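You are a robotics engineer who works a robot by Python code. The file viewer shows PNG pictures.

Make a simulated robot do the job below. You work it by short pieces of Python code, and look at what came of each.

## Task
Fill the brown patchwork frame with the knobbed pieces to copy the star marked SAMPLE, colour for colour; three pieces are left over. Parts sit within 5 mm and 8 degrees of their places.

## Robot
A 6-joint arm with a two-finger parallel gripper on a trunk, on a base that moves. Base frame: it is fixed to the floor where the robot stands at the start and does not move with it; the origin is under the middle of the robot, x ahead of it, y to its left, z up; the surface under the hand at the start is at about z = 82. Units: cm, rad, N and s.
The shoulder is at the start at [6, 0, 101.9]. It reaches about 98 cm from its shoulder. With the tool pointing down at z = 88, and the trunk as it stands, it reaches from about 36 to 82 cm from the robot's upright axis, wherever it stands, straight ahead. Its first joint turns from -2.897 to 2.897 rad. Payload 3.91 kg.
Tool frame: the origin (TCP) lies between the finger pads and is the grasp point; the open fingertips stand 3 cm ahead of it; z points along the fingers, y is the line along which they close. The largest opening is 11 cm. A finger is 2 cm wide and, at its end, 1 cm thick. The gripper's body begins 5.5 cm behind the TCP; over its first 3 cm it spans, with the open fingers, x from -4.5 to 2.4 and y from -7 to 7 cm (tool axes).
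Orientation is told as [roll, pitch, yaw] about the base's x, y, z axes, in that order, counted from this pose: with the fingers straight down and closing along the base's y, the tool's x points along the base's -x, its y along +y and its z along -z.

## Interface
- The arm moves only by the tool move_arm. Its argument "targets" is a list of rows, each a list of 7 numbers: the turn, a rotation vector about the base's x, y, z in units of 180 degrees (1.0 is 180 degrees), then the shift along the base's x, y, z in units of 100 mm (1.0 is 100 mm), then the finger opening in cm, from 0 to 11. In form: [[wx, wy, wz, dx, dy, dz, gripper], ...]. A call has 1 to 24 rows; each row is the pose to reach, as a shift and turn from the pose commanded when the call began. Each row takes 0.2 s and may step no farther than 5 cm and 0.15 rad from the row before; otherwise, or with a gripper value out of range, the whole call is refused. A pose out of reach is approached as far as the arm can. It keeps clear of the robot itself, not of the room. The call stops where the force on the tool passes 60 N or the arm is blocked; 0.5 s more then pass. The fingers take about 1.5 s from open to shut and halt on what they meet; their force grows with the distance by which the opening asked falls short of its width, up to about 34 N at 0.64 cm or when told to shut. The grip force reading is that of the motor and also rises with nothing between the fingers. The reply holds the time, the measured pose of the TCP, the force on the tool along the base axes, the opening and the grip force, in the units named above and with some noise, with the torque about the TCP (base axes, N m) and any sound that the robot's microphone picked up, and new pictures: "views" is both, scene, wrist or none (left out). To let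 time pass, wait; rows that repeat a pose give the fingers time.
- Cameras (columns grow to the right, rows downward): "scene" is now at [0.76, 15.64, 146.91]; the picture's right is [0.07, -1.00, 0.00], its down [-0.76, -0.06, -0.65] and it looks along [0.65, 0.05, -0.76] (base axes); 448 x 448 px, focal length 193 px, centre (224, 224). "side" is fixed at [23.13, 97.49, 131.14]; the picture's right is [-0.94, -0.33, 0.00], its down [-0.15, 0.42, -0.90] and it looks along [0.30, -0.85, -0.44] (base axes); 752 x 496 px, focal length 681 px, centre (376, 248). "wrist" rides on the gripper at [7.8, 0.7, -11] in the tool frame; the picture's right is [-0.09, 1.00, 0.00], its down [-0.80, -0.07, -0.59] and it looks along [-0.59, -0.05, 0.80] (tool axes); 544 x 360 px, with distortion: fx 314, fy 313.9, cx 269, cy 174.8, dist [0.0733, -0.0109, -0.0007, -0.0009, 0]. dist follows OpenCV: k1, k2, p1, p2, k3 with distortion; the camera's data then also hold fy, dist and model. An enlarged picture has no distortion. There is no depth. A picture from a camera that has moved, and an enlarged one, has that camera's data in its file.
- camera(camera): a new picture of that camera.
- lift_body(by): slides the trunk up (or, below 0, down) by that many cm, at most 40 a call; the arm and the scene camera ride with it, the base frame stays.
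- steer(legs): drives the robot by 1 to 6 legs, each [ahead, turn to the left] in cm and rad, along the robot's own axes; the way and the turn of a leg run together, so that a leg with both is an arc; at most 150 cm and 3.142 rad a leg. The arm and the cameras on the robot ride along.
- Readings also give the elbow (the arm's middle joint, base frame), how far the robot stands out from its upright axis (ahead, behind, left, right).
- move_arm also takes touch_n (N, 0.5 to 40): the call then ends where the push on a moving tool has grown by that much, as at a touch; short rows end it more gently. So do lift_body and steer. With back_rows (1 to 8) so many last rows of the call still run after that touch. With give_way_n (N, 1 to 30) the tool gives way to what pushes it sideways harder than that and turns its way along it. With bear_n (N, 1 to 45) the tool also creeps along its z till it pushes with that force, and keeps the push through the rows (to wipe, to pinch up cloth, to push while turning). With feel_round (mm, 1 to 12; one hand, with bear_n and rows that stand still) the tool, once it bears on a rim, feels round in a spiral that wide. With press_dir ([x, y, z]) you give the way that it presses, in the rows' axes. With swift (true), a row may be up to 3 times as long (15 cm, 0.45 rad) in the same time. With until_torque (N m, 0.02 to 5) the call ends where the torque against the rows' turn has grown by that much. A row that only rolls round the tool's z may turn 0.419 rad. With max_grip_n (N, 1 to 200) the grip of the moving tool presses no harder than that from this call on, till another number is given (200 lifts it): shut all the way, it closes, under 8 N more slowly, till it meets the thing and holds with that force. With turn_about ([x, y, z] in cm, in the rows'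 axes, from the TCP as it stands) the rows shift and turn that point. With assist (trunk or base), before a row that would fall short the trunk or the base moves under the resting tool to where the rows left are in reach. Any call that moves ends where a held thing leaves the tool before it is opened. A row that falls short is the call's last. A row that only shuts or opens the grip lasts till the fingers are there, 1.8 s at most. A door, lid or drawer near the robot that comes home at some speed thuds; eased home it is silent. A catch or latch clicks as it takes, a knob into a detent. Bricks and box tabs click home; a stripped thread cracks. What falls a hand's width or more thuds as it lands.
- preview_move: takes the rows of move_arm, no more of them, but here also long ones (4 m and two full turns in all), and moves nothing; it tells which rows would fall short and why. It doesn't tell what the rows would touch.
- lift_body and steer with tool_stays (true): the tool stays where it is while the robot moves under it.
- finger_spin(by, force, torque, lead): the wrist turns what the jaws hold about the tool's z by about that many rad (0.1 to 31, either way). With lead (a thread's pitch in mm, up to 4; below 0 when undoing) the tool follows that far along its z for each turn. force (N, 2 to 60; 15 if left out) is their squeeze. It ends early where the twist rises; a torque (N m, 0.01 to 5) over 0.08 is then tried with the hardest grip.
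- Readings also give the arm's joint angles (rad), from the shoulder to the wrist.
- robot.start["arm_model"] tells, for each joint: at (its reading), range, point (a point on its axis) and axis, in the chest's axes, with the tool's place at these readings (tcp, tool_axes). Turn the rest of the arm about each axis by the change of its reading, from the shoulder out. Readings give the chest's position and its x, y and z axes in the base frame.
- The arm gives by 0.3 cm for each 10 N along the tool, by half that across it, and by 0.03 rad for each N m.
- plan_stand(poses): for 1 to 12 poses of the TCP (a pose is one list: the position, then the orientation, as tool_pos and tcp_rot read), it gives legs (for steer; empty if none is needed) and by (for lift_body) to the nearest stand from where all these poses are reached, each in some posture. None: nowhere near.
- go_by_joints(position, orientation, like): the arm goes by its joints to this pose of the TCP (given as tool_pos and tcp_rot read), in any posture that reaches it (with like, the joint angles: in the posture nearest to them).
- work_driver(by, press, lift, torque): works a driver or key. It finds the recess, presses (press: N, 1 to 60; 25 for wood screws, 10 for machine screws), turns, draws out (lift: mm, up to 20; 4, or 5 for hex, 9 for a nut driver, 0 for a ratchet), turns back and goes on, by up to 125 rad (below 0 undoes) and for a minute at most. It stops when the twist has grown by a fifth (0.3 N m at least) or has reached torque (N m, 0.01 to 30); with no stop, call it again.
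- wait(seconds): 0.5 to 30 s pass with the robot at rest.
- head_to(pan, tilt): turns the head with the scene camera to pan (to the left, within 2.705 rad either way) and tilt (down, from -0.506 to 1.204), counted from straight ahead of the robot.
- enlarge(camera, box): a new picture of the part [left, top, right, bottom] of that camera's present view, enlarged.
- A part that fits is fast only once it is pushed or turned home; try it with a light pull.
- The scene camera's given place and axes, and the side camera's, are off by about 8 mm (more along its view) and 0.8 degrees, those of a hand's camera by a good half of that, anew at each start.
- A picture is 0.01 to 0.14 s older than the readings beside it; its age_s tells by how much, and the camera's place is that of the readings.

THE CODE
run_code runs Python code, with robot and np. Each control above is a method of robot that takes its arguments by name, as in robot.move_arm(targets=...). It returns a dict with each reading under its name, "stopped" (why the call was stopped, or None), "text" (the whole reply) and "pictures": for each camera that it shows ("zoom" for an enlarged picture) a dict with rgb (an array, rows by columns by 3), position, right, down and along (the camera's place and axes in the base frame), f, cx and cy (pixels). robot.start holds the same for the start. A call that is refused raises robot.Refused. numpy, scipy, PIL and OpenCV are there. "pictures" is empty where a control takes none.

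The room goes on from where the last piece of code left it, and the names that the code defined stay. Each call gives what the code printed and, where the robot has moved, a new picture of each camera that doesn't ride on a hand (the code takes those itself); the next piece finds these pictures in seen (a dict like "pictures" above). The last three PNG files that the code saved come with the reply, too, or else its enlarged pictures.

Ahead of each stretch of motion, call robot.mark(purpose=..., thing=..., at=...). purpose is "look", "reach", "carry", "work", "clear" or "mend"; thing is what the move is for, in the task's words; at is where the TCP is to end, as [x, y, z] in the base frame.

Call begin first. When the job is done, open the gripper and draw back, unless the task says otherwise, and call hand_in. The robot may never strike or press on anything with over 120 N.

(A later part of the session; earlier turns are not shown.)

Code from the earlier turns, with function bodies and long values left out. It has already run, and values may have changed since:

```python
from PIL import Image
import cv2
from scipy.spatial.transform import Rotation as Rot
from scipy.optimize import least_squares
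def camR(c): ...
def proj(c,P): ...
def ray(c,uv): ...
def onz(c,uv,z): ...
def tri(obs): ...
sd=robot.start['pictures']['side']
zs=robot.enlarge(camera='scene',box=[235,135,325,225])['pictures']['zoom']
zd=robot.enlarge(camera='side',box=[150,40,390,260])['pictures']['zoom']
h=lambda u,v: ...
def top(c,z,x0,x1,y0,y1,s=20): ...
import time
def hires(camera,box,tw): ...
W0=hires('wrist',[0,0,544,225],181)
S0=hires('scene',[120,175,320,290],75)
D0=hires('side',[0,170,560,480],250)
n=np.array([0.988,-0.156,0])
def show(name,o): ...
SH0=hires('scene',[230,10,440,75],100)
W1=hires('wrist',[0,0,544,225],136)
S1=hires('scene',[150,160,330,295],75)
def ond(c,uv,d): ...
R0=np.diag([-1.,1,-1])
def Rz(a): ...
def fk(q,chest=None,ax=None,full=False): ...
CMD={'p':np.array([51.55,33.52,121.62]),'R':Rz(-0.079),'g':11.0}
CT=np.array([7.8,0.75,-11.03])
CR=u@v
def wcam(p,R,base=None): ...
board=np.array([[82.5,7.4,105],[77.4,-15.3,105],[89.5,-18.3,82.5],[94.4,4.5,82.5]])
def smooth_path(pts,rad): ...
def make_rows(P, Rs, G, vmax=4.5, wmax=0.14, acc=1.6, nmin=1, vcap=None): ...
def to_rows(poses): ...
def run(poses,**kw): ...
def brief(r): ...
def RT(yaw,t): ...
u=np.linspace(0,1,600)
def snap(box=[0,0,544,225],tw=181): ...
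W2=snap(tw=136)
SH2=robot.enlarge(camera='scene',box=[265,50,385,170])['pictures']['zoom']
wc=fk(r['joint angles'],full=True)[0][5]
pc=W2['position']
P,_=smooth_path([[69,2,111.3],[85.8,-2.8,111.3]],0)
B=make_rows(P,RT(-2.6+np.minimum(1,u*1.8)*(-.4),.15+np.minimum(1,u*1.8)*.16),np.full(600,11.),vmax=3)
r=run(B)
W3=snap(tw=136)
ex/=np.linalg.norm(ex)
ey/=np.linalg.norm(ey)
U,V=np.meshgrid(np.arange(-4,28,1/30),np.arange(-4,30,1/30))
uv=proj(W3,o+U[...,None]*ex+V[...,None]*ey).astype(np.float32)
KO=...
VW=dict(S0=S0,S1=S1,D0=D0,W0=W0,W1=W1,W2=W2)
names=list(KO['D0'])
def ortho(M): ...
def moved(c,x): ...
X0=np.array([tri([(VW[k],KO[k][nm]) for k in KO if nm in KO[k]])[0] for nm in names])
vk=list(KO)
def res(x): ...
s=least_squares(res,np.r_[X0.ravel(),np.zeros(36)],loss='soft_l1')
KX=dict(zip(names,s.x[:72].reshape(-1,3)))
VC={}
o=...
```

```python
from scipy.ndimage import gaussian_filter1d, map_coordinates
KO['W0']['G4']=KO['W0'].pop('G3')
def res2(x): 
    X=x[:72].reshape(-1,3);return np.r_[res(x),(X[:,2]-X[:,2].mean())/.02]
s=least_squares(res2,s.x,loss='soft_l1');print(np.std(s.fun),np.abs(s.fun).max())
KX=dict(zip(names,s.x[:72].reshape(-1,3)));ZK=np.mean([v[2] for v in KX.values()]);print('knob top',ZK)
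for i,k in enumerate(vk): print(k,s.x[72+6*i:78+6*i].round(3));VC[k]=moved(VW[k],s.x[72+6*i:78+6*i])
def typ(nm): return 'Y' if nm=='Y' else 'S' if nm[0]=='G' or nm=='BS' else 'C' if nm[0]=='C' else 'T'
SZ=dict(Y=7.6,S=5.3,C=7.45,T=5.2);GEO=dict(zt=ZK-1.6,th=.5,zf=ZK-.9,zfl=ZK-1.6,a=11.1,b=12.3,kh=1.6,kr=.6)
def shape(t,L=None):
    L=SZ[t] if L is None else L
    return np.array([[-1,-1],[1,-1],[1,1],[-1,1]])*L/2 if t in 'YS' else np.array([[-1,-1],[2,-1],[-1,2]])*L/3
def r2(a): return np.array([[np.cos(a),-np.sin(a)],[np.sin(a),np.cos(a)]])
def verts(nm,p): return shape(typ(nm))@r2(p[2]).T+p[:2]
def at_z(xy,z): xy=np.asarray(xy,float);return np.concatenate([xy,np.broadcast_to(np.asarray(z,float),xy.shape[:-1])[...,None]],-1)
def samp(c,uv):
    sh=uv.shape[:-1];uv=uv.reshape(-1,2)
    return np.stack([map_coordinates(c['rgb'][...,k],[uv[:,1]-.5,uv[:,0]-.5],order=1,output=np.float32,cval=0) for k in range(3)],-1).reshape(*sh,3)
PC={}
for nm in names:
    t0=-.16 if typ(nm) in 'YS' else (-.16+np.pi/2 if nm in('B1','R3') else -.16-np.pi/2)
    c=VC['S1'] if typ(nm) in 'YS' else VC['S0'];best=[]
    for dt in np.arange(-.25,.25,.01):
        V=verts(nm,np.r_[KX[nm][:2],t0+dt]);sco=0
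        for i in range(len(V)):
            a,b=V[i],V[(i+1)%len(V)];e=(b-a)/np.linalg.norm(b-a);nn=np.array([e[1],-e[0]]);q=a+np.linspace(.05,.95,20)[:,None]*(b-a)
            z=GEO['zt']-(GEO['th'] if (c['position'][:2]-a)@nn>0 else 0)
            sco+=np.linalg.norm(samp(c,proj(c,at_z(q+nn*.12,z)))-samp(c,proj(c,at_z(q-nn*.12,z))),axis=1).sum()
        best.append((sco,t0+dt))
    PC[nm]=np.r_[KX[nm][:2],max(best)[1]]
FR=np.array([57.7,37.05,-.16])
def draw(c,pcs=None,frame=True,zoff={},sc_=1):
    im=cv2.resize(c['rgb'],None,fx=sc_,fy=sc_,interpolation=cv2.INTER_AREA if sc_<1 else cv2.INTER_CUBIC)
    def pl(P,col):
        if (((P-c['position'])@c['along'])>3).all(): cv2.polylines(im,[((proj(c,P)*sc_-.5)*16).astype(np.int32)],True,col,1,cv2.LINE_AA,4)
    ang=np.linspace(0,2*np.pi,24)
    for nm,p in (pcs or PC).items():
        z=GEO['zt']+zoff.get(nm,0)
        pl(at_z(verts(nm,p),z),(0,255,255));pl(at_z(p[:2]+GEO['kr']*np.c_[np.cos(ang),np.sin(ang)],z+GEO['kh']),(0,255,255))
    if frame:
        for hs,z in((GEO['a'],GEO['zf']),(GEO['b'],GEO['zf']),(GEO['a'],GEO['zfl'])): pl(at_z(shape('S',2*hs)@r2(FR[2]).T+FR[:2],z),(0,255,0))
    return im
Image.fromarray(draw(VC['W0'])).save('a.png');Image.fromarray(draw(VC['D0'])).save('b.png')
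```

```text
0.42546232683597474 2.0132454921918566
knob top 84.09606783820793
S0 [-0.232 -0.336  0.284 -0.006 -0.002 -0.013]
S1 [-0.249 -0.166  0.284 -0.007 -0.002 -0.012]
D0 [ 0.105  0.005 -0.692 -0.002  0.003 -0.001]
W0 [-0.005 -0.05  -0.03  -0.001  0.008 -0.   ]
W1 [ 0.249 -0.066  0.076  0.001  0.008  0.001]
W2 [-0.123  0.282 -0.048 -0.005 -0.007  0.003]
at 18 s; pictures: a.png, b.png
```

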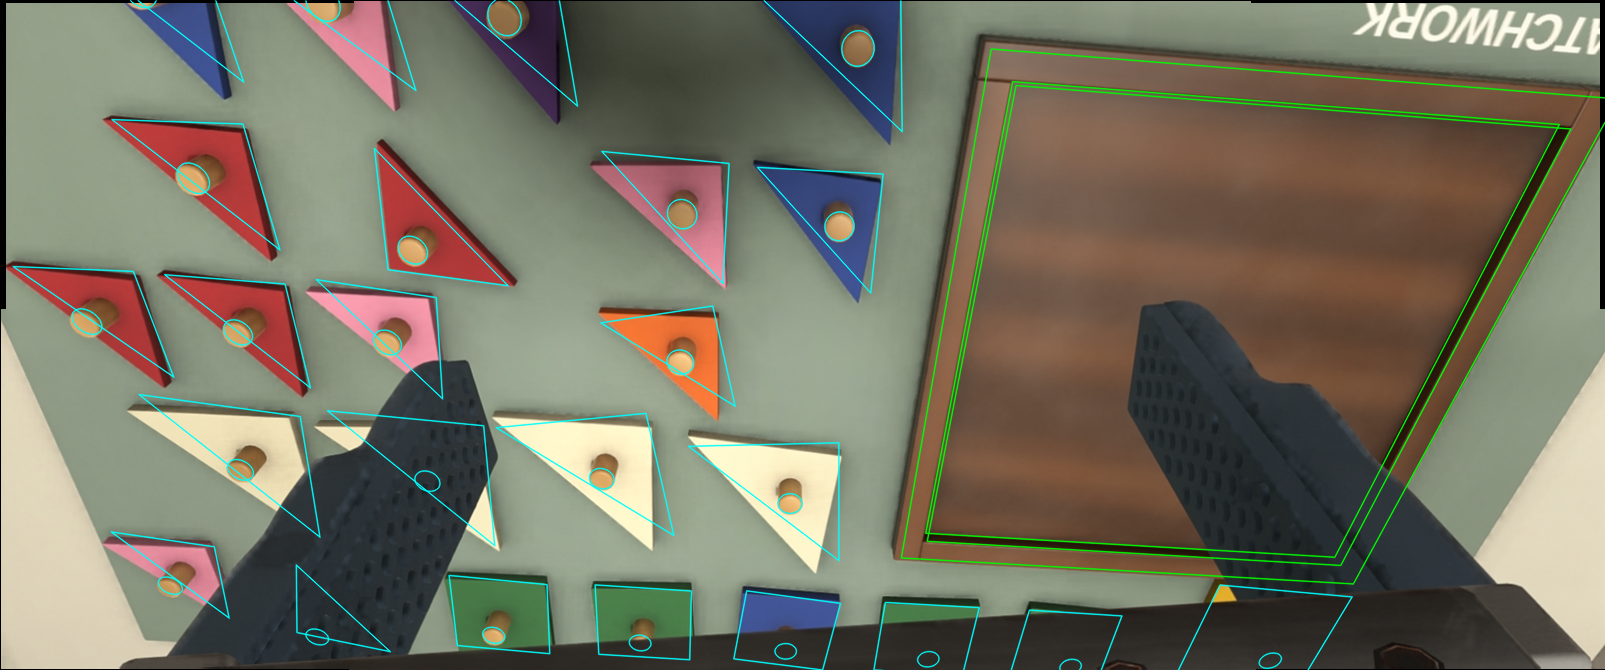

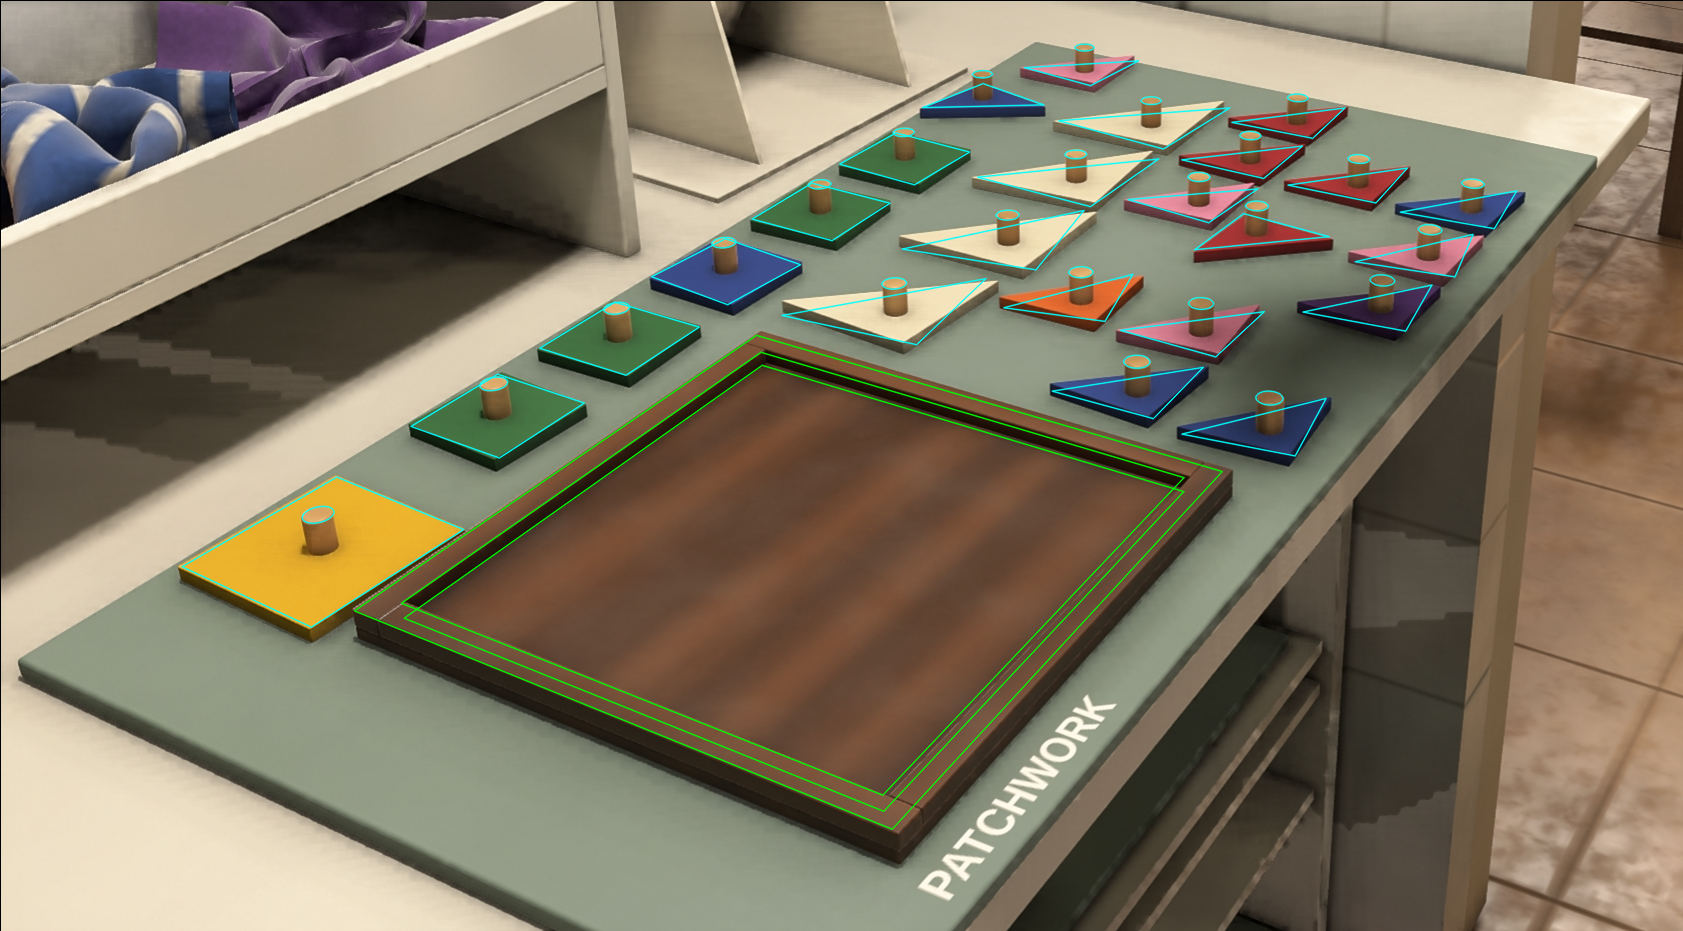

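```python
GEO.update(kT=.2929,kC=.2929,b=12.5);SZ.update(T=5.3,C=7.5,S=5.4,Y=7.65)
def shape(t,L=None):
    L=SZ[t] if L is None else L
    return np.array([[-1,-1],[1,-1],[1,1],[-1,1]])*L/2 if t in 'YS' else (np.array([[0,0],[1,0],[0,1.]])-GEO['k'+t])*L
for nm in names:
    t0=-.16 if typ(nm) in 'YS' else (-.16+np.pi/2 if nm in('B1','R3') else -.16-np.pi/2)
    c=VC['S1'] if typ(nm) in 'YS' else VC['S0'];best=[]
    for dt in np.arange(-.25,.25,.01):
        V=verts(nm,np.r_[KX[nm][:2],t0+dt]);sco=0
        for i in range(len(V)):
            a,b=V[i],V[(i+1)%len(V)];e=(b-a)/np.linalg.norm(b-a);nn=np.array([e[1],-e[0]]);q=a+np.linspace(.05,.95,20)[:,None]*(b-a)
            z=GEO['zt']-(GEO['th'] if (c['position'][:2]-a)@nn>0 and nm[0]!='C' else 0)
            for w in (.06,.12): sco+=np.linalg.norm(samp(c,proj(c,at_z(q+nn*w,z)))-samp(c,proj(c,at_z(q-nn*w,z))),axis=1).sum()
        best.append((sco,t0+dt))
    PC[nm]=np.r_[KX[nm][:2],max(best)[1]]
def hit_box(o,d,lo,hi):
    with np.errstate(divide='ignore',invalid='ignore'):
        t1=(np.array(lo)-o)/d;t2=(np.array(hi)-o)/d
    tn=np.minimum(t1,t2).max(-1);tf=np.maximum(t1,t2).min(-1);return (tn<tf)&(tf>0)&(tn<1)
def visible(c,P,pcs,zoff={},mg=.3):
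    uv=proj(c,P);H,W=c['rgb'].shape[:2]
    ok=(uv[:,0]>25)&(uv[:,0]<W-25)&(uv[:,1]>25)&(uv[:,1]<H-25)&((P-c['position'])@c['along']>3)
    D=P-c['position']
    for nm,p in pcs.items():
        z0=GEO['zt']+zoff.get(nm,0)
        for hh in np.linspace(0,GEO['kh'],6):
            k=np.r_[p[:2],z0+hh];t=(k[2]-c['position'][2])/D[:,2]
            ok&=~((np.linalg.norm(c['position'][:2]+D[:,:2]*t[:,None]-k[:2],axis=1)<GEO['kr']+.2)&(t<1.001))
    if 'cmd' in c:
        g=c['r']['finger_gap']/2;d=D@camR(c).T@CR
        for lo,hi in [([-1-mg,g-mg,-6],[1+mg,g+1+mg,3+mg]),([-1-mg,-g-1-mg,-6],[1+mg,-g+mg,3+mg]),([-1-mg,g-mg,-6],[1+mg,g+1.7+mg,0.3+mg]),([-1-mg,-g-1.7-mg,-6],[1+mg,-g+mg,.3+mg]),([-4.5,-9,-14],[2.4+mg,9,-5.5+mg])]:
            ok&=~hit_box(CT,d,lo,hi)
    return ok
def edge_pts(c,P,E,Nn,rng,mode,thr=4):
    # P points on an edge, E its direction, Nn outward normal; finds the colour step along the picture normal
    uv=proj(c,P);t=proj(c,P+E*.01)-uv;t/=np.linalg.norm(t,axis=1,keepdims=True)
    nn=np.c_[t[:,1],-t[:,0]];sN=((proj(c,P+Nn*.01)-uv)*nn).sum(1)/.01;nn*=np.sign(sN)[:,None]
    rp=max(2.5,rng*np.abs(sN).mean());off=np.arange(-rp-3,rp+3.01,.25)
    pr=samp(c,uv[:,None]+off[None,:,None]*nn[:,None])
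    pr=(pr+samp(c,(uv+t*1.2)[:,None]+off[None,:,None]*nn[:,None])+samp(c,(uv-t*1.2)[:,None]+off[None,:,None]*nn[:,None]))/3
    g3=gaussian_filter1d(pr,3,axis=1,order=1,mode='nearest')*4;g=np.linalg.norm(g3,axis=2)
    if mode=='dark': g=np.maximum(0,-g3.sum(2)/1.7)
    if mode=='light': g=np.maximum(0,g3.sum(2)/1.7)
    out=np.full(len(P),np.nan)
    for i in range(len(P)):
        gi=g[i];pk=np.where((gi[1:-1]>gi[:-2])&(gi[1:-1]>=gi[2:])&(gi[1:-1]>thr)&(np.abs(off[1:-1])<=rp))[0]+1
        if not len(pk): continue
        pk=pk[gi[pk]>.3*gi[pk].max()]
        j=pk[0] if mode in('first','dark') else pk[-1] if mode=='last' else pk[np.argmax(gi[pk])]
        out[i]=off[j]+.25*.5*(gi[j-1]-gi[j+1])/(gi[j-1]-2*gi[j]+gi[j+1]-1e-9)
    ok=np.isfinite(out);return (uv+out[:,None]*nn)[ok]
def meas_piece(c,nm,p,z,rng,pcs,zoff={},bottom=True,npts=16):
    V=verts(nm,p);obs=[]
    for i in range(len(V)):
        a,b=V[i],V[(i+1)%len(V)];e=np.r_[(b-a)/np.linalg.norm(b-a),0];nn=np.array([e[1],-e[0],0])
        P=at_z(a+np.linspace(.1,.9,npts)[:,None]*(b-a),z);P=P[visible(c,P,pcs,zoff)]
        if len(P)<3: continue
        m=P.mean(0);t=proj(c,m+e*.01)-proj(c,m);t/=np.linalg.norm(t)
        dv=proj(c,m-[0,0,GEO['th']])-proj(c,m);w=abs(t[0]*dv[1]-t[1]*dv[0]);side=(c['position']-m)@nn>0
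        if not side or w<.5: obs.append((nm,i,0,edge_pts(c,P,e,nn,rng,'first')))
        elif w>3.5:
            obs.append((nm,i,0,edge_pts(c,P,e,nn,rng,'dark',3)))
            if bottom and nm[0]!='C' and nm[0]!='P': obs.append((nm,i,1,edge_pts(c,P-[0,0,GEO['th']],e,nn,rng,'light')))
    return [o for o in obs if len(o[3])>=3]
def frame_v(hs,F=None): F=FR if F is None else F;return shape('S',2*hs)@r2(F[2]).T+F[:2]
def meas_frame(c,rng,pcs,zoff={},floor=True,npts=40,extra=None):
    obs=[]
    for key,hs,sg in (('Fo',GEO['b'],1),('Fi',GEO['a'],-1)):
        V=frame_v(hs)
        for i in range(4):
            a,b=V[i],V[(i+1)%4];e=np.r_[(b-a)/np.linalg.norm(b-a),0];nn=sg*np.array([e[1],-e[0],0])
            P=at_z(a+np.linspace(.03,.97,npts)[:,None]*(b-a),GEO['zf']);P=P[visible(c,P,pcs,zoff)]
            if extra is not None and len(P): P=P[extra(P)]
            if len(P)<3: continue
            m=P.mean(0);t=proj(c,m+e*.01)-proj(c,m);t/=np.linalg.norm(t)
            dv=proj(c,m-[0,0,.7])-proj(c,m);w=abs(t[0]*dv[1]-t[1]*dv[0]);side=(c['position']-m)@nn>0
            if not side:
                if sg>0: obs.append((key,i,0,edge_pts(c,P,e,nn,rng,'max')))
            elif w>3.5:
                obs.append((key,i,0,edge_pts(c,P,e,nn,rng,'dark',3)))
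                if sg<0 and floor: obs.append((key,i,1,edge_pts(c,at_z(P[:,:2],GEO['zfl']),e,nn,rng,'light',3)))
    return [o for o in obs if len(o[3])>=3]
def line_res(c,A,B,uv):
    nrm=camR(c)@np.cross(A-c['position'],B-c['position'])
    return (nrm[0]*(uv[:,0]-c['cx'])+nrm[1]*(uv[:,1]-c['cy'])+nrm[2]*c['f'])/np.hypot(nrm[0],nrm[1])
def obs_res(c,obs,pcs,zoff={}):
    out=[]
    for nm,i,low,uv in obs:
        if nm[0]=='F': V=frame_v(GEO['b' if nm=='Fo' else 'a']);z=GEO['zfl' if low else 'zf']
        else: V=verts(nm,pcs[nm]);z=GEO['zt']+zoff.get(nm,0)-low*GEO['th']
        j=(i+1)%len(V);out.append(line_res(c,np.array([V[i,0],V[i,1],z]),np.array([V[j,0],V[j,1],z]),uv))
    return out
W0['cmd']=dict(p=np.array([43.97,19.31,111.63]),R=np.eye(3),g=11);W0['r']={k:v for k,v in robot.start.items() if k!='pictures'}
for k in ('W0',): VC[k].update(cmd=W0['cmd'],r=W0['r'])
gk=['zt','th','zf','zfl','a','b','kh','kT','kC'];sk=list(SZ)
def unpack(x):
    global FR
    for i,nm in enumerate(names): PC[nm]=x[3*i:3*i+3].copy()
    FR=x[72:75].copy()
    for i,k in enumerate(gk): GEO[k]=x[75+i]
    for i,k in enumerate(sk): SZ[k]=x[84+i]
    for i,k in enumerate(vk): VC[k]=moved(VW[k],x[94+6*i:100+6*i])
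def resE(x):
    unpack(x);out=[]
    for i,k in enumerate(vk):
        c=VC[k];d=x[94+6*i:100+6*i]
        out+=obs_res(c,OB[k],PC)
        out.append((proj(c,np.array([np.r_[PC[a][:2],GEO['zt']+GEO['kh']] for a in KO[k]]))-np.array(list(KO[k].values()))).ravel())
        if k[0]=='W':
            M=camR(VW[k]);out.append((M@d[:3]-x[88:91])/.08*.5);out.append((M@d[3:]-x[91:94])/.001*.5)
    out.append(x[88:91]/.3*.5);out.append(x[91:94]/.008*.5)
    return np.concatenate(out)
x=np.r_[np.concatenate([PC[a] for a in names]),FR,[GEO[k] for k in gk],[SZ[k] for k in sk],np.zeros(6),s.x[72:]]
t=time.time()
for rng in (.25,.1):
    unpack(x);OB={k:sum([meas_piece(VC[k],nm,PC[nm],GEO['zt'],rng,PC) for nm in names],[])+meas_frame(VC[k],rng*1.3,PC) for k in vk}
    sE=least_squares(resE,x,loss='soft_l1',f_scale=.7,x_scale='jac',max_nfev=8);x=sE.x;unpack(x)
    print(time.time()-t,len(sE.fun),np.median(np.abs(sE.fun)),np.mean(np.abs(sE.fun)>1.5))
print({k:round(float(v),3) for k,v in GEO.items()},{k:round(float(v),3) for k,v in SZ.items()},FR,x[88:94].round(4))
for i,k in enumerate(vk): d=x[94+6*i:100+6*i];M=camR(VW[k]);print(k,(M@d[:3]).round(3),(M@d[3:]).round(4))
Image.fromarray(draw(VC['W0'])).save('a.png');Image.fromarray(draw(VC['W1'],sc_=.75)).save('b.png')
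```

```text
18.034199714660645 7252 0.18519778799819392 0.020959735245449532
27.185428857803345 7764 0.18500098068040915 0.014039155074703762
{'zt': 82.514, 'th': 0.637, 'zf': 83.21, 'zfl': 82.505, 'a': 11.16, 'b': 12.502, 'kh': 1.501, 'kr': 0.6, 'kT': 0.292, 'kC': 0.292} {'Y': 7.764, 'S': 5.459, 'C': 7.714, 'T': 5.397} [57.5963869  36.93154663 -0.16272789] [-0.0659 -0.0212  0.0956  0.0246  0.0004  0.0009]
S0 [ 0.31   0.034 -0.417] [0.0011 0.0123 0.0057]
S1 [ 0.144 -0.005 -0.38 ] [0.0023 0.0124 0.0048]
D0 [-0.121  0.609  0.335] [ 0.0011  0.0028 -0.0033]
W0 [-0.03  -0.062  0.045] [ 0.0081 -0.0016  0.0005]
W1 [0.001 0.144 0.176] [0.0088 0.0002 0.0004]
W2 [-0.319 -0.093  0.1  ] [0.0044 0.0076 0.0021]
at 18 s; pictures: a.png, b.png
```

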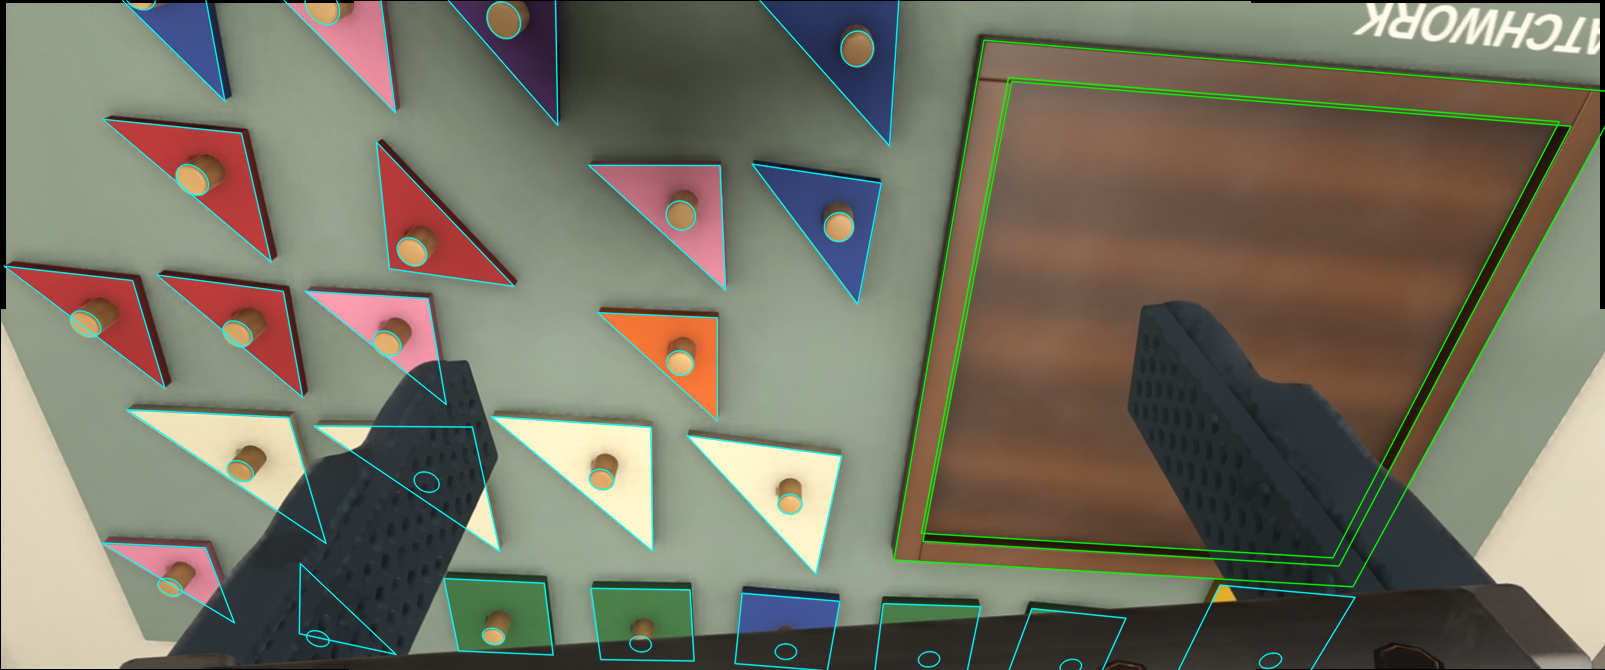

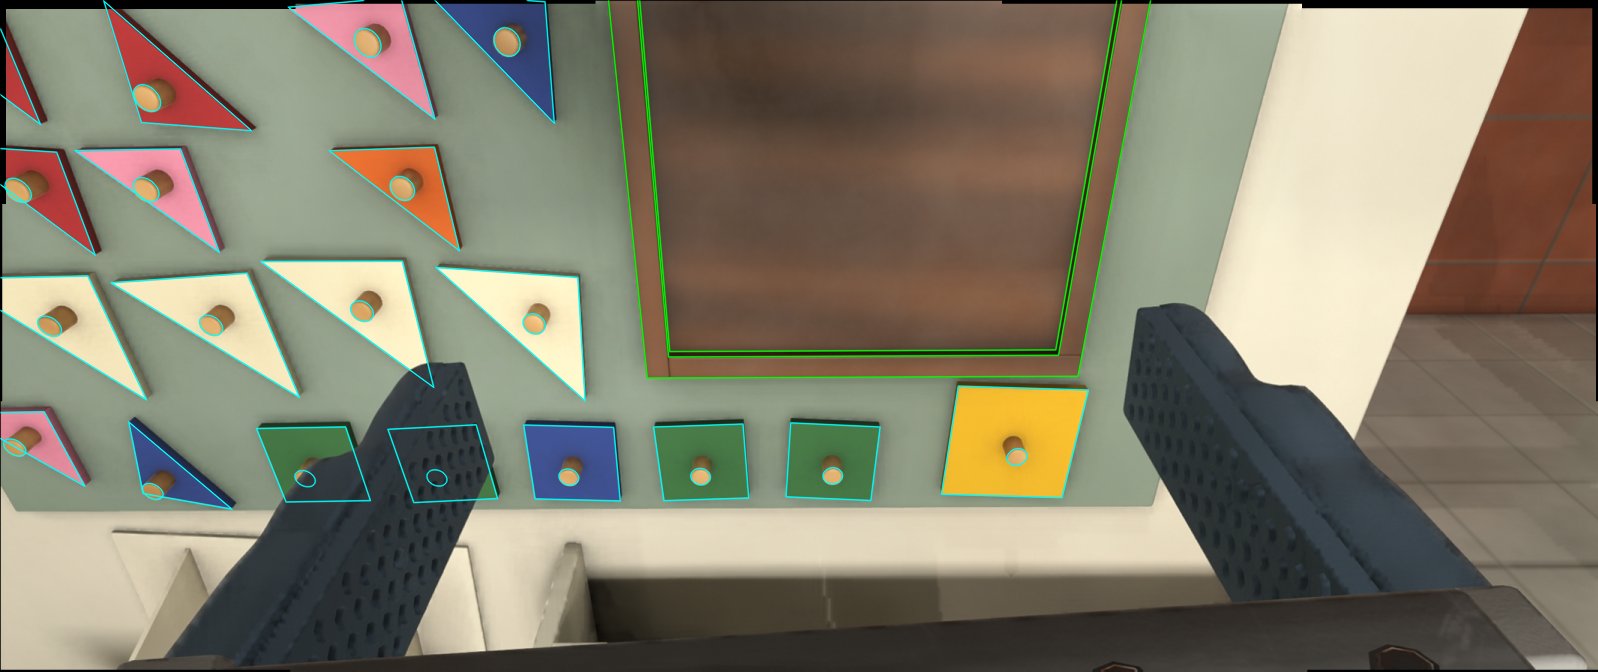

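```python
for nm,o in [('tray R top front',[('S1',(661,178)),('D0',proj(D0,sd['position']+ray(sd,(200,152))))]),('tray R foot',[('S1',(629,321)),('D0',(627,256))])]:
    show(nm,[(VC[k],uv) for k,uv in o])
for uv,z in [((629,321),81.6),((110,264),81.6),((655,178),99.2),((68,120),99.2)]:
    P=onz(VC['S1'],uv,z);print(P.round(2),(P@n).round(2))
print({k:round(PC[k][:2]@n[:2],1) for k in ['Y','G1','G2','G3','G4','B1','P1']})
CAL=[dict(pos=VC[k]['position'],M=camR(VC[k]),cmd=VC[k]['cmd'],r=VC[k]['r'],w=1.) for k in ('W0','W1','W2')]
def robot_pose(r):
    pf,T=fk(r['joint angles'],r['chest position'],r['chest axes']) if r['time']<5 else fk(r['joint angles'])
    return pf,ortho(T)
for c in CAL:
    pf,T=robot_pose(c['r']);print(pf.round(2),c['r']['tool_pos'],c['cmd']['p'],Rot.from_matrix(T@(c['cmd']['R']@R0).T).as_rotvec().round(4))
for k in ('W0','W1','W2'):
    pf,T=robot_pose(VW[k]['r']);print((T.T@(VW[k]['position']-pf)).round(2),Rot.from_matrix(ortho(camR(VW[k])).T@CR@T.T).as_rotvec().round(4))
CT0=np.array([7.8,.75,-11.05]);CR0=CR.copy();MC=np.array([57.6,20,82.5])
def m2b(P,h_): return (np.asarray(P)-MC)@Rz(h_[3]).T*(1+h_[4])+MC+h_[:3]
def resH(h_):
    out=[]
    for c in CAL:
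        pf,T=robot_pose(c['r']);Mc=CR0@Rot.from_rotvec(h_[8:11]).as_matrix().T
        out.append(c['w']*(m2b(c['pos'],h_)-pf-T@(CT0+h_[5:8]))/.07)
        out.append(c['w']*Rot.from_matrix(Rz(h_[3])@c['M'].T@Mc@T.T).as_rotvec()/.0012)
    out+= [h_[5:8]/.3,h_[8:11]/.008]
    return np.concatenate(out)
sH=least_squares(resH,np.zeros(11));HH=sH.x;print(HH.round(4),sH.fun.round(1),np.sqrt(np.diag(np.linalg.inv(sH.jac.T@sH.jac))).round(4))
def toolcam(c,h_):
    Mc=CR0@Rot.from_rotvec(h_[8:11]).as_matrix().T;d=dict(c);d.update(position=CT0+h_[5:8],right=Mc[0],down=Mc[1],along=Mc[2]);return d
im=(255*(W1['rgb']/255.)**.55).astype(np.uint8);tc=toolcam(W1,HH)
for sy in (-5.5,5.5): cv2.polylines(im,[proj(tc,np.array([[-1,sy,-4],[-1,sy,3],[1,sy,3],[1,sy,-4]])).astype(np.int32)],False,(255,0,0),1,cv2.LINE_AA)
Image.fromarray(np.hstack([im[350:890,200:760],im[350:890,1420:1980]])).save('a.png')
```

```text
tray R top front [80.2 13.9 98.2] d= 77.1 [0.08 0.08]
tray R foot [80.7 14.1 81. ] d= 77.5 [0.02 0.02]
[80.08 14.27 81.6 ] 76.9
[88.06 62.84 81.6 ] 77.21
[78.84 14.68 99.2 ] 75.61
[86.71 62.35 99.2 ] 75.94
{'Y': np.float64(68.7), 'G1': np.float64(70.0), 'G2': np.float64(69.9), 'G3': np.float64(69.8), 'G4': np.float64(69.8), 'B1': np.float64(70.6), 'P1': np.float64(67.4)}
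[ 43.98  19.29 111.63] [43.83, 19.35, 111.61] [ 43.97  19.31 111.63] [-0.0002  0.0003  0.0002]
[ 51.65  33.53 121.62] [51.47, 33.5, 121.56] [ 51.55  33.52 121.62] [-0.0002 -0.0001  0.0001]
[ 69.06   1.98 111.31] [69.07, 1.89, 111.31] [ 69.    2.  111.3] [ 0.0004 -0.0014 -0.0027]
[  7.8    0.85 -11.04] [ 0.0002 -0.0003 -0.0002]
[  7.94   0.82 -11.13] [0.0011 0.0019 0.0002]
[  7.78   0.77 -10.97] [-0.0002  0.0037 -0.0004]
[-0.1491 -0.1863  0.4163  0.0158 -0.0074  0.0807 -0.4614 -0.0059 -0.002
  0.0068 -0.0159] [ 1.   0.1  0.4 -1.8  0.8 -1.4 -1.1 -0.2  0.9  0.2  3.2 -0.2  0.1  0.1
 -1.4 -3.9  2.5  1.2  0.3 -1.5 -0.  -0.3  0.9 -2. ] [0.0626 0.0612 0.3612 0.0043 0.0046 0.104  0.1028 0.2991 0.0007 0.0007
 0.0043]
at 18 s; pictures: a.png
```

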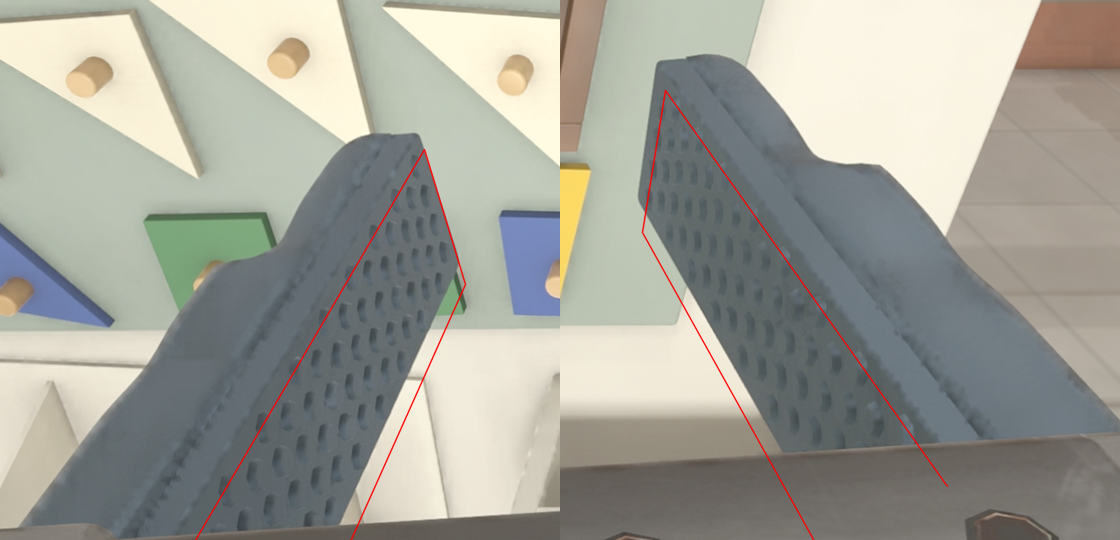

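```python
def img_edge(c,a,b,rp=5,N=20):
    a=np.array(a,float);b=np.array(b,float);t=(b-a)/np.linalg.norm(b-a);nn=np.array([t[1],-t[0]]);off=np.arange(-rp,rp+.01,.25)
    uv=a+np.linspace(.1,.9,N)[:,None]*(b-a);pr=samp(c,uv[:,None]+off[None,:,None]*nn)
    g=np.linalg.norm(gaussian_filter1d(pr,3,axis=1,order=1,mode='nearest'),axis=2);return uv+off[g.argmax(1)][:,None]*nn
L_=lambda u_,v_:(u_+200,v_+350);R_=lambda u_,v_:(u_+860,v_+350)
FE=[(([-1,-5.5,3],[-1,-5.5,-3]),img_edge(W1,L_(459,262),L_(324,539)),1),(([1,-5.5,3],[-1,-5.5,3]),img_edge(W1,L_(420,138),L_(459,258)),1),
    (([-1,5.5,3],[-1,5.5,-3]),img_edge(W1,R_(640,205),R_(782,450)),1),(([1,5.5,3],[-1,5.5,3]),img_edge(W1,R_(656,68),R_(638,198)),1),
    (([1,-5.5,3],[1,-5.5,-3]),np.array([L_(415,150),L_(168,539)],float),1),(([1,5.5,3],[1,5.5,-3]),np.array([R_(665,75),R_(920,440)],float),1)]
s_=W1['rgb'].shape[1]/1600
BE=img_edge(W2,np.array([720,638])*s_,np.array([1180,606])*s_,rp=8)
def resF(h_):
    tc=toolcam(W1,h_)
    out=[line_res(tc,np.array(A,float),np.array(B,float),uv)*w_ for (A,B),uv,w_ in FE]
    e=line_res(tc,np.array([2.4,-5,-5.5]),np.array([2.4,5,-5.5]),BE);out.append(e-e.mean())
    return np.concatenate(out)
sF=least_squares(lambda y:resF(np.r_[np.zeros(5),y]),np.zeros(6),loss='soft_l1');print(sF.x.round(4),sF.fun.round(1),np.sqrt(np.diag(np.linalg.inv(sF.jac.T@sF.jac))).round(4))
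print('body edge',line_res(toolcam(W1,np.r_[np.zeros(5),sF.x]),np.array([2.4,-5,-5.5]),np.array([2.4,5,-5.5]),BE).mean())
sH=least_squares(lambda h_:np.r_[resH(h_),resF(h_)/4],HH);HH=sH.x;print(HH.round(4),resH(HH).round(1),np.sqrt(np.diag(np.linalg.inv(sH.jac.T@sH.jac))).round(4))
im=(255*(W1['rgb']/255.)**.55).astype(np.uint8)
for hh,col in ((HH,(255,0,0)),(np.r_[np.zeros(5),sF.x],(0,255,0))):
  tc=toolcam(W1,hh)
  for sy in (-5.5,5.5): cv2.polylines(im,[proj(tc,np.array([[-1,sy,-4],[-1,sy,3],[1,sy,3],[1,sy,-4]])).astype(np.int32)],False,col,1,cv2.LINE_AA)
Image.fromarray(np.hstack([im[350:890,200:760],im[350:890,1420:1980]])).save('a.png')
```

```text
[-0.2392 -0.2215 -0.2099  0.0004  0.0074  0.0005] [  0.1   0.3   0.   -0.   -0.1  -0.1  -0.2  -0.2  -0.3  -0.4  -0.2  -0.2
  -0.   -0.1   0.4   0.1   0.8   0.9   1.9  10.1  -0.   -0.1  -0.1  -0.1
  -0.1   0.1   0.1   0.1   0.    0.    0.   -0.   -0.   -0.1   0.2  -0.1
   0.1   0.1   0.1   0.1  -0.    0.2   0.1  -0.   -0.1   0.3  -0.   -0.1
  -0.2  -0.   -0.1  -0.2  -0.3  -0.3  -0.4  -0.5  -0.3  -0.4  -0.5  -0.4
  -0.2  -0.2  -0.2  -0.1  -0.1  -0.1  -0.1  -0.1   0.2  -0.    0.    0.
   0.    0.1   0.1   0.1   0.1   0.1   0.2   0.4 -10.5  -6.    6.5  16.8
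   0.3   0.2  -0.7  -1.    0.1   0.3  -0.1  -0.2  -0.    0.1   0.    0.2
   0.1   0.2   0.1   0.    0.2   0.1  -0.    0.1] [0.0345 0.0433 0.0231 0.0018 0.003  0.002 ]
body edge 17.86683014513461
[-0.0475 -0.2503  0.7753  0.004  -0.0113 -0.2005 -0.3041 -0.2015 -0.0023
  0.0061 -0.0043] [-0.4  0.6  0.6 -2.   1.4 -1.5 -0.6 -1.6  0.5  0.1  3.8 -0.3  1.   1.
 -1.1 -4.8  2.5  1.  -0.7 -1.  -0.7 -0.3  0.8 -0.5] [0.043  0.041  0.1019 0.0018 0.0021 0.0134 0.0227 0.0218 0.0007 0.0007
 0.0018]
at 18 s; pictures: a.png
```

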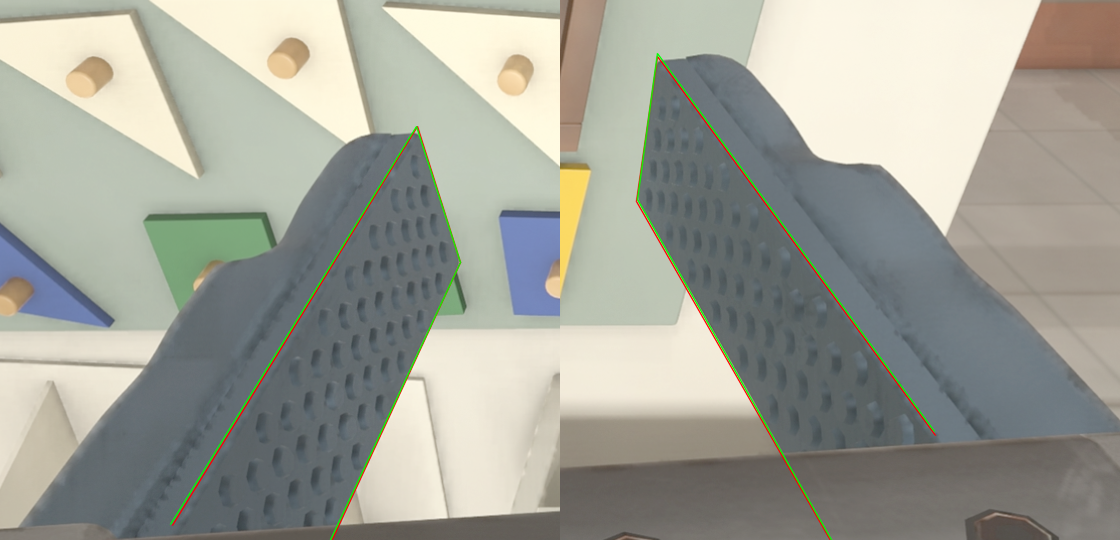

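```python
# bring the map into the base frame (scale fixed at -0.9 %)
sH=least_squares(lambda h_:np.r_[resH(h_)/2,resF(h_)/4,(h_[4]+.009)/.0005],HH);HH=sH.x;print(HH.round(4))
k_=1+HH[4]
for nm in names: PC[nm]=np.r_[m2b(np.r_[PC[nm][:2],82.5],HH)[:2],PC[nm][2]+HH[3]]
FR=np.r_[m2b(np.r_[FR[:2],82.5],HH)[:2],FR[2]+HH[3]]
for k in ('zt','zf','zfl'): GEO[k]=m2b([0,0,GEO[k]],HH)[2]
for k in ('th','a','b','kh'): GEO[k]*=k_
for k in SZ: SZ[k]*=k_
for k in vk:
    M=camR(VC[k])@Rz(HH[3]).T;VC[k].update(position=m2b(VC[k]['position'],HH),right=M[0],down=M[1],along=M[2])
CT=CT0+HH[5:8];CR=CR0@Rot.from_rotvec(HH[8:11]).as_matrix().T
GEO['th']=.6
PC0={k:v.copy() for k,v in PC.items()}
print({k:round(float(v),3) for k,v in GEO.items()},{k:round(float(v),3) for k,v in SZ.items()},FR)
ZO={}      # height of a piece over its level on the mat
def tool_of(c):
    T=camR(c).T@CR;return c['position']-T@CT,T@R0
ERR=[]
def yaw_of(R): return np.arctan2(R[1,0]-R[0,1],R[0,0]+R[1,1])
def add_err(c):
    p,R=tool_of(c);e=np.r_[p-c['cmd']['p'],Rot.from_matrix(R@c['cmd']['R'].T).as_rotvec()]
    ERR.append((np.r_[c['cmd']['p'],yaw_of(c['cmd']['R'])],e));return e
for k in ('W1','W2'): print(add_err(VC[k]).round(3))
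def kern(A,B):
    d2=((A[:,None,:3]-B[None,:,:3])**2).sum(-1);dy=A[:,None,3]-B[None,:,3]
    return .3**2*np.exp(-d2/2/35**2)+.1**2*np.cos(dy)*np.exp(-d2/2/60**2)+.03**2*np.exp(-d2/2/10**2-dy**2/2)
def pred_err(p,yaw):
    X=np.array([a for a,b in ERR]);Yv=np.array([b for a,b in ERR]);q=np.r_[p,yaw][None]
    Ki=np.linalg.inv(kern(X,X)+.04**2*np.eye(len(X)));k=kern(q,X)
    return (k@Ki@Yv)[0],float(np.sqrt(kern(q,q)-k@Ki@k.T)[0,0])
def cmd_for(p,yaw):
    e,sdv=pred_err(p,yaw);return np.array(p)-e[:3],Rot.from_rotvec(-e[3:]).as_matrix()@Rz(yaw),sdv
TY=FR[2]
pH,RH,sdv=cmd_for(np.r_[PC['G4'][:2],GEO['zt']+6.3],TY);print(pH,sdv)
P,ss=smooth_path([CMD['p'],[67.5,.6,111.3],pH+[0,0,3],pH],[(5,9),(4,2)])
f_=np.clip((ss-3)/(ss[-1]-9),0,1)
Rs=RT(-3.0+f_*(yaw_of(RH)+3.0),.31*np.clip(1-(ss-6)/22,0,1))
G=11+(2.6-11)*np.clip((ss-6)/22,0,1)
rows=make_rows(P,Rs,G,wmax=.147);print(len(rows))
for p,R,g in rows:
    T=R@R0;ext=np.array([[11.5,.7,-12],[2.5,8,-5.5],[2.5,-8,-5.5],[-4.5,8,-5.5],[-4.5,-8,-5.5],[0,g/2+1,3],[0,-g/2-1,3]])@T.T+p
    print(p.round(1),round(yaw_of(R),2),round(g,1),(ext@n).round(0),ext[:,2].min().round(1))
print(robot.preview_move(targets=to_rows(rows[:24]))['text'])
```

```text
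[-0.0288 -0.2489  0.675   0.0027 -0.009  -0.201  -0.2787 -0.1995 -0.0015
  0.0058 -0.003 ]
{'zt': 83.189, 'th': 0.6, 'zf': 83.878, 'zfl': 83.18, 'a': 11.059, 'b': 12.389, 'kh': 1.488, 'kr': 0.6, 'kT': 0.292, 'kC': 0.292} {'Y': 7.694, 'S': 5.41, 'C': 7.644, 'T': 5.348} [57.52194602 36.52971362 -0.16000363]
[ 0.006 -0.069  0.01   0.001  0.005 -0.   ]
[ 0.138 -0.058 -0.037 -0.006  0.001 -0.002]
[70.5202046   0.33824187 89.50941215] 0.23655852280410394
25
[ 84.9  -2.6 111.3] -3.0 11.0 [91. 87. 83. 81. 76. 87. 83.] 107.7
[ 82.8  -2.2 111.3] -2.99 11.0 [89. 85. 80. 79. 74. 85. 81.] 107.7
[ 81.5  -2.  111.3] -2.87 11.0 [87. 85. 78. 78. 72. 84. 79.] 107.5
[ 80.1  -1.7 111.3] -2.72 11.0 [85. 84. 76. 78. 70. 84. 77.] 107.3
[ 78.7  -1.5 111.3] -2.58 10.5 [83. 83. 73. 78. 68. 83. 75.] 107.2
[ 77.3  -1.2 111.3] -2.44 10.0 [81. 82. 71. 78. 66. 82. 73.] 107.1
[ 75.9  -1.  111.3] -2.3 9.5 [79. 82. 69. 78. 65. 81. 71.] 107.1
[ 74.5  -0.7 111.3] -2.16 8.9 [76. 81. 66. 78. 64. 79. 70.] 107.2
[ 73.1  -0.4 111.3] -2.02 8.4 [74. 79. 64. 77. 62. 78. 68.] 107.3
[ 71.7  -0.2 111.3] -1.88 7.8 [71. 78. 62. 77. 61. 76. 67.] 107.4
[7.040e+01 1.000e-01 1.108e+02] -1.74 7.3 [68. 77. 61. 76. 61. 75. 66.] 107.0
[ 69.5   0.3 109.8] -1.6 6.7 [66. 75. 60. 76. 60. 73. 65.] 106.2
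[ 68.9   0.4 108.5] -1.46 6.2 [64. 74. 59. 76. 61. 72. 64.] 105.0
[ 68.7   0.5 107.1] -1.32 5.7 [63. 73. 59. 76. 62. 72. 65.] 103.7
[ 68.6   0.5 105.7] -1.18 5.1 [61. 73. 59. 76. 63. 71. 65.] 102.4
[ 68.7   0.5 104.3] -1.04 4.6 [60. 72. 60. 76. 64. 71. 65.] 101.1
[ 68.9   0.5 102.9] -0.9 4.0 [59. 71. 60. 76. 66. 70. 66.] 99.8
[ 69.1   0.5 101.5] -0.76 3.5 [59. 70. 61. 76. 67. 70. 67.] 98.4
[ 69.3   0.4 100.1] -0.62 3.0 [58. 70. 63. 76. 69. 70. 67.] 97.1
[69.5  0.4 98.7] -0.48 2.6 [58. 69. 64. 75. 70. 69. 68.] 95.7
[69.8  0.4 97.3] -0.34 2.6 [58. 68. 65. 75. 72. 69. 68.] 94.3
[70.   0.4 95.8] -0.19 2.6 [58. 67. 66. 74. 73. 69. 69.] 92.8
[70.4  0.3 92.7] -0.16 2.6 [58. 67. 67. 74. 74. 69. 69.] 89.7
[70.5  0.3 90.4] -0.16 2.6 [58. 67. 67. 74. 74. 70. 70.] 87.4
[70.5  0.3 89.5] -0.16 2.6 [58. 67. 67. 74. 74. 70. 70.] 86.5
every row is in reach
at 18 s; pictures: scene, side
```

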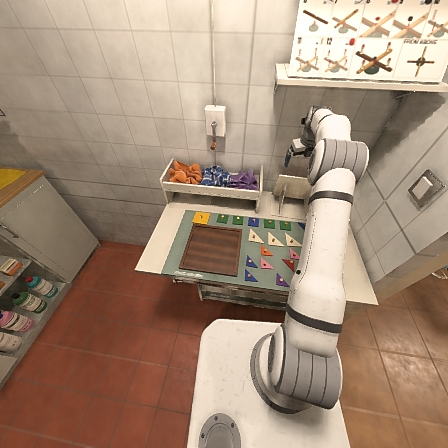

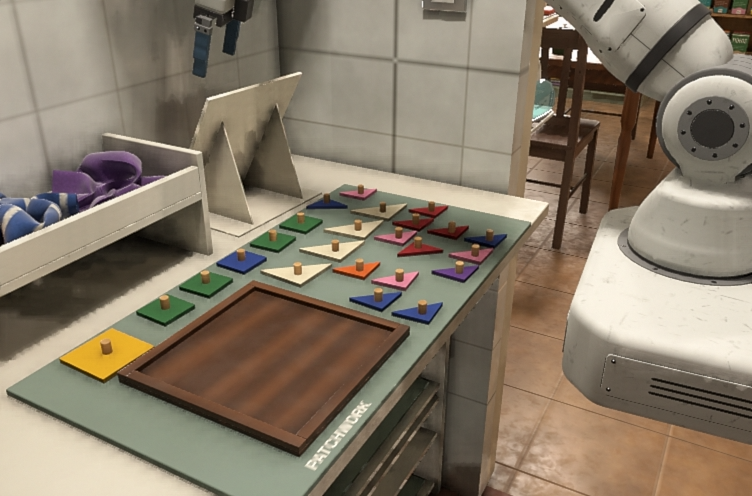

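```python
f_=np.clip((ss-1.5)/(ss[-1]-5),0,1)
Rs=RT(-3.0+f_*(yaw_of(RH)+3.0),.31*np.clip(1-(ss-6)/22,0,1))
Rs=Rot.from_rotvec(np.outer(f_,Rot.from_matrix(RH@Rz(yaw_of(RH)).T).as_rotvec()))*Rs
rows=make_rows(P,Rs,G,wmax=.147);print(len(rows))
robot.mark(purpose='reach',thing='green square piece',at=[70.5,0.3,86.5])
r=run(rows);brief(r)
def coarse(c,pcs,use,zoff,R_=.8,dths=(0,)):
    s=25;m=int(R_*s);tot=np.zeros((len(dths),2*m+1,2*m+1));cnt=0
    for nm in use:
        p=pcs[nm];z=GEO['zt']+zoff.get(nm,0);hs=7.2 if typ(nm) in 'YC' else 5.4
        g=np.arange(-hs,hs,1/s);X,Y=np.meshgrid(p[0]+g,p[1]+g,indexing='ij');Pp=np.stack([X,Y,np.full_like(X,z)],-1)
        if visible(c,Pp[::12,::12].reshape(-1,3),{}).mean()<.1: continue
        near={k:v for k,v in pcs.items() if np.linalg.norm(v[:2]-p[:2])<7}
        vis=visible(c,Pp.reshape(-1,3),near,zoff).reshape(X.shape);im=samp(c,proj(c,Pp))
        def sdist(dt):
            V=verts(nm,p+[0,0,dt]);d=[]
            for i in range(len(V)):
                a,b=V[i],V[(i+1)%len(V)];e=(b-a)/np.linalg.norm(b-a);d.append((X-a[0])*e[1]-(Y-a[1])*e[0])
            return np.max(d,0)
        ins=(sdist(0)<-.3)&vis
        if ins.sum()<300: continue
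        l=np.log(im+12);ch=l-l.mean(2,keepdims=True);d=np.hypot(np.linalg.norm(ch-np.median(ch[ins],0),axis=2)/.12,(l.mean(2)-np.median(l.mean(2)[ins]))/.4)
        sim=((2*np.exp(-d*d*.7)-1)*vis).astype(np.float32);cnt+=1
        for j,dt in enumerate(dths):
            sd_=sdist(dt);k=(((sd_<0)&(sd_>-.4))*1.-((sd_>=0)&(sd_<.4))).astype(np.float32)
            tot[j]+=cv2.matchTemplate(np.pad(sim,m),k,cv2.TM_CCORR)
    if not cnt: return np.zeros(3)
    j,a,b=np.unravel_index(tot.argmax(),tot.shape);return np.array([(a-m)/s,(b-m)/s,dths[j]])
def locate(c,held=None,free=(),do_coarse=True,frame=True,loose=.02,verbose=True,e0=None):
    # held: (name, pose guess, height guess); free: pieces whose pose is measured anew
    e=pred_err(c['cmd']['p'],yaw_of(c['cmd']['R']))[0] if e0 is None else e0
    c0=wcam(c['cmd']['p']+e[:3],Rot.from_rotvec(e[3:]).as_matrix()@c['cmd']['R'],c)
    pcs={k:v.copy() for k,v in PC.items()};zo=dict(ZO);free=list(free)
    if held: pcs[held[0]]=np.array(held[1]);zo[held[0]]=held[2];free=[held[0]]+free
    pcs={k:v for k,v in pcs.items() if visible(c0,at_z(np.r_[verts(k,v),[v[:2]]],GEO['zt']+zo.get(k,0)),{}).any()}
    if do_coarse:
        d=coarse(c0,pcs,[k for k in pcs if k not in free],zo);c0=moved(c0,np.r_[-d[:2],0,0,0,0])
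        if held: pcs[held[0]][:2]-=d[:2]
        if verbose: print('coarse',d)
    for k in free:
        d=coarse(c0,pcs,[k],zo,.4,np.arange(-.09,.091,.015));pcs[k]+=d
    ks=list(pcs);base={k:pcs[k].copy() for k in ks};z0=zo[held[0]] if held else 0
    x=np.zeros(7+3*len(ks))
    def up(x):
        for i,k in enumerate(ks): pcs[k]=base[k]+x[7+3*i:10+3*i]
        if held: zo[held[0]]=z0+x[6]
        return moved(c0,x[:6])
    for it,rng in enumerate((.2,.1,.05)):
        cc=up(x);obs=[]
        for k in ks: obs+=meas_piece(cc,k,pcs[k],GEO['zt']+zo.get(k,0),rng,pcs,zo,bottom=False,npts=20)
        if frame: obs+=meas_frame(cc,rng*1.5,pcs,zo,floor=False,npts=70)
        if held:   # drop what the held piece hides
            V=verts(held[0],pcs[held[0]]);zh=GEO['zt']+zo[held[0]]
            hull=cv2.convexHull(proj(cc,np.r_[at_z(V,zh),at_z(V,zh-.6)]).astype(np.float32))
            obs=[o if o[0]==held[0] else (*o[:3],o[3][[cv2.pointPolygonTest(hull,(float(a),float(b)),True)<-8 for a,b in o[3]]]) for o in obs];obs=[o for o in obs if len(o[3])>=3]
        def f(x):
            out=obs_res(up(x),obs,pcs,zo);rr=np.concatenate(out);sc_=(2,1,.6)[it];rr=np.sign(rr)*sc_*np.sqrt(np.log1p((rr/sc_)**2))
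            pri=[x[:3]/.3,x[3:6]/.003,[x[6]/.2]]+[x[7+3*i:10+3*i]/(np.array([.3,.3,.08]) if k in free else np.array([1,1,.3])*loose) for i,k in enumerate(ks)]
            return np.r_[rr,np.concatenate(pri)*1.2]
        so=least_squares(f,x,x_scale='jac',max_nfev=25);x=so.x
    cc=up(x);rs=obs_res(cc,obs,pcs,zo)
    cc['obs']=obs;cc['pcs']=pcs;cc['zo']=zo;cc['sd']=np.sqrt(np.diag(np.linalg.inv(so.jac.T@so.jac)))*1.2
    if verbose:
        ra=np.concatenate(rs);print('pts',len(ra),'med',np.median(np.abs(ra)).round(2),'bad',np.mean(np.abs(ra)>1.5).round(2),'sd',cc['sd'][:7].round(3),{k:x[7+3*i:10+3*i].round(3).tolist() for i,k in enumerate(ks) if k not in free and np.abs(x[7+3*i:10+3*i]*[1,1,3]).max()>.02})
    return cc
def view(cc,fn='a.png'):
    im=draw(cc,cc['pcs'],zoff=cc['zo'])
    for o in cc['obs']:
        for a,b in o[3]: cv2.circle(im,(int(a),int(b)),1,(255,255,0),-1)
    Image.fromarray(im).save(fn)
c=snap();cc=locate(c);view(cc);print(add_err(cc).round(3),tool_of(cc)[0],cc['pcs']['G4'],PC['G4'])
```

```text
24
t 23.0 cmd [70.52  0.34 89.51] read-cmd [0.03 0.05 0.11] fk-cmd [0.13 0.16 0.12] rot err [-0.001  0.003 -0.001] F [0.1, 1.1, -0.3] gap 2.59 0.1
coarse [0.12 0.   0.  ]
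pts 228 med 0.12 bad 0.0 sd [0.035 0.032 0.022 0.001 0.002 0.001 0.2  ] {}
[-0.052 -0.058 -0.049 -0.001  0.003 -0.   ] [70.46830707  0.28027269 89.46037148] [70.60355456  0.3039497  -0.14364644] [70.6030663   0.29469545 -0.14516733]
at 23 s; pictures: scene, side, a.png
```

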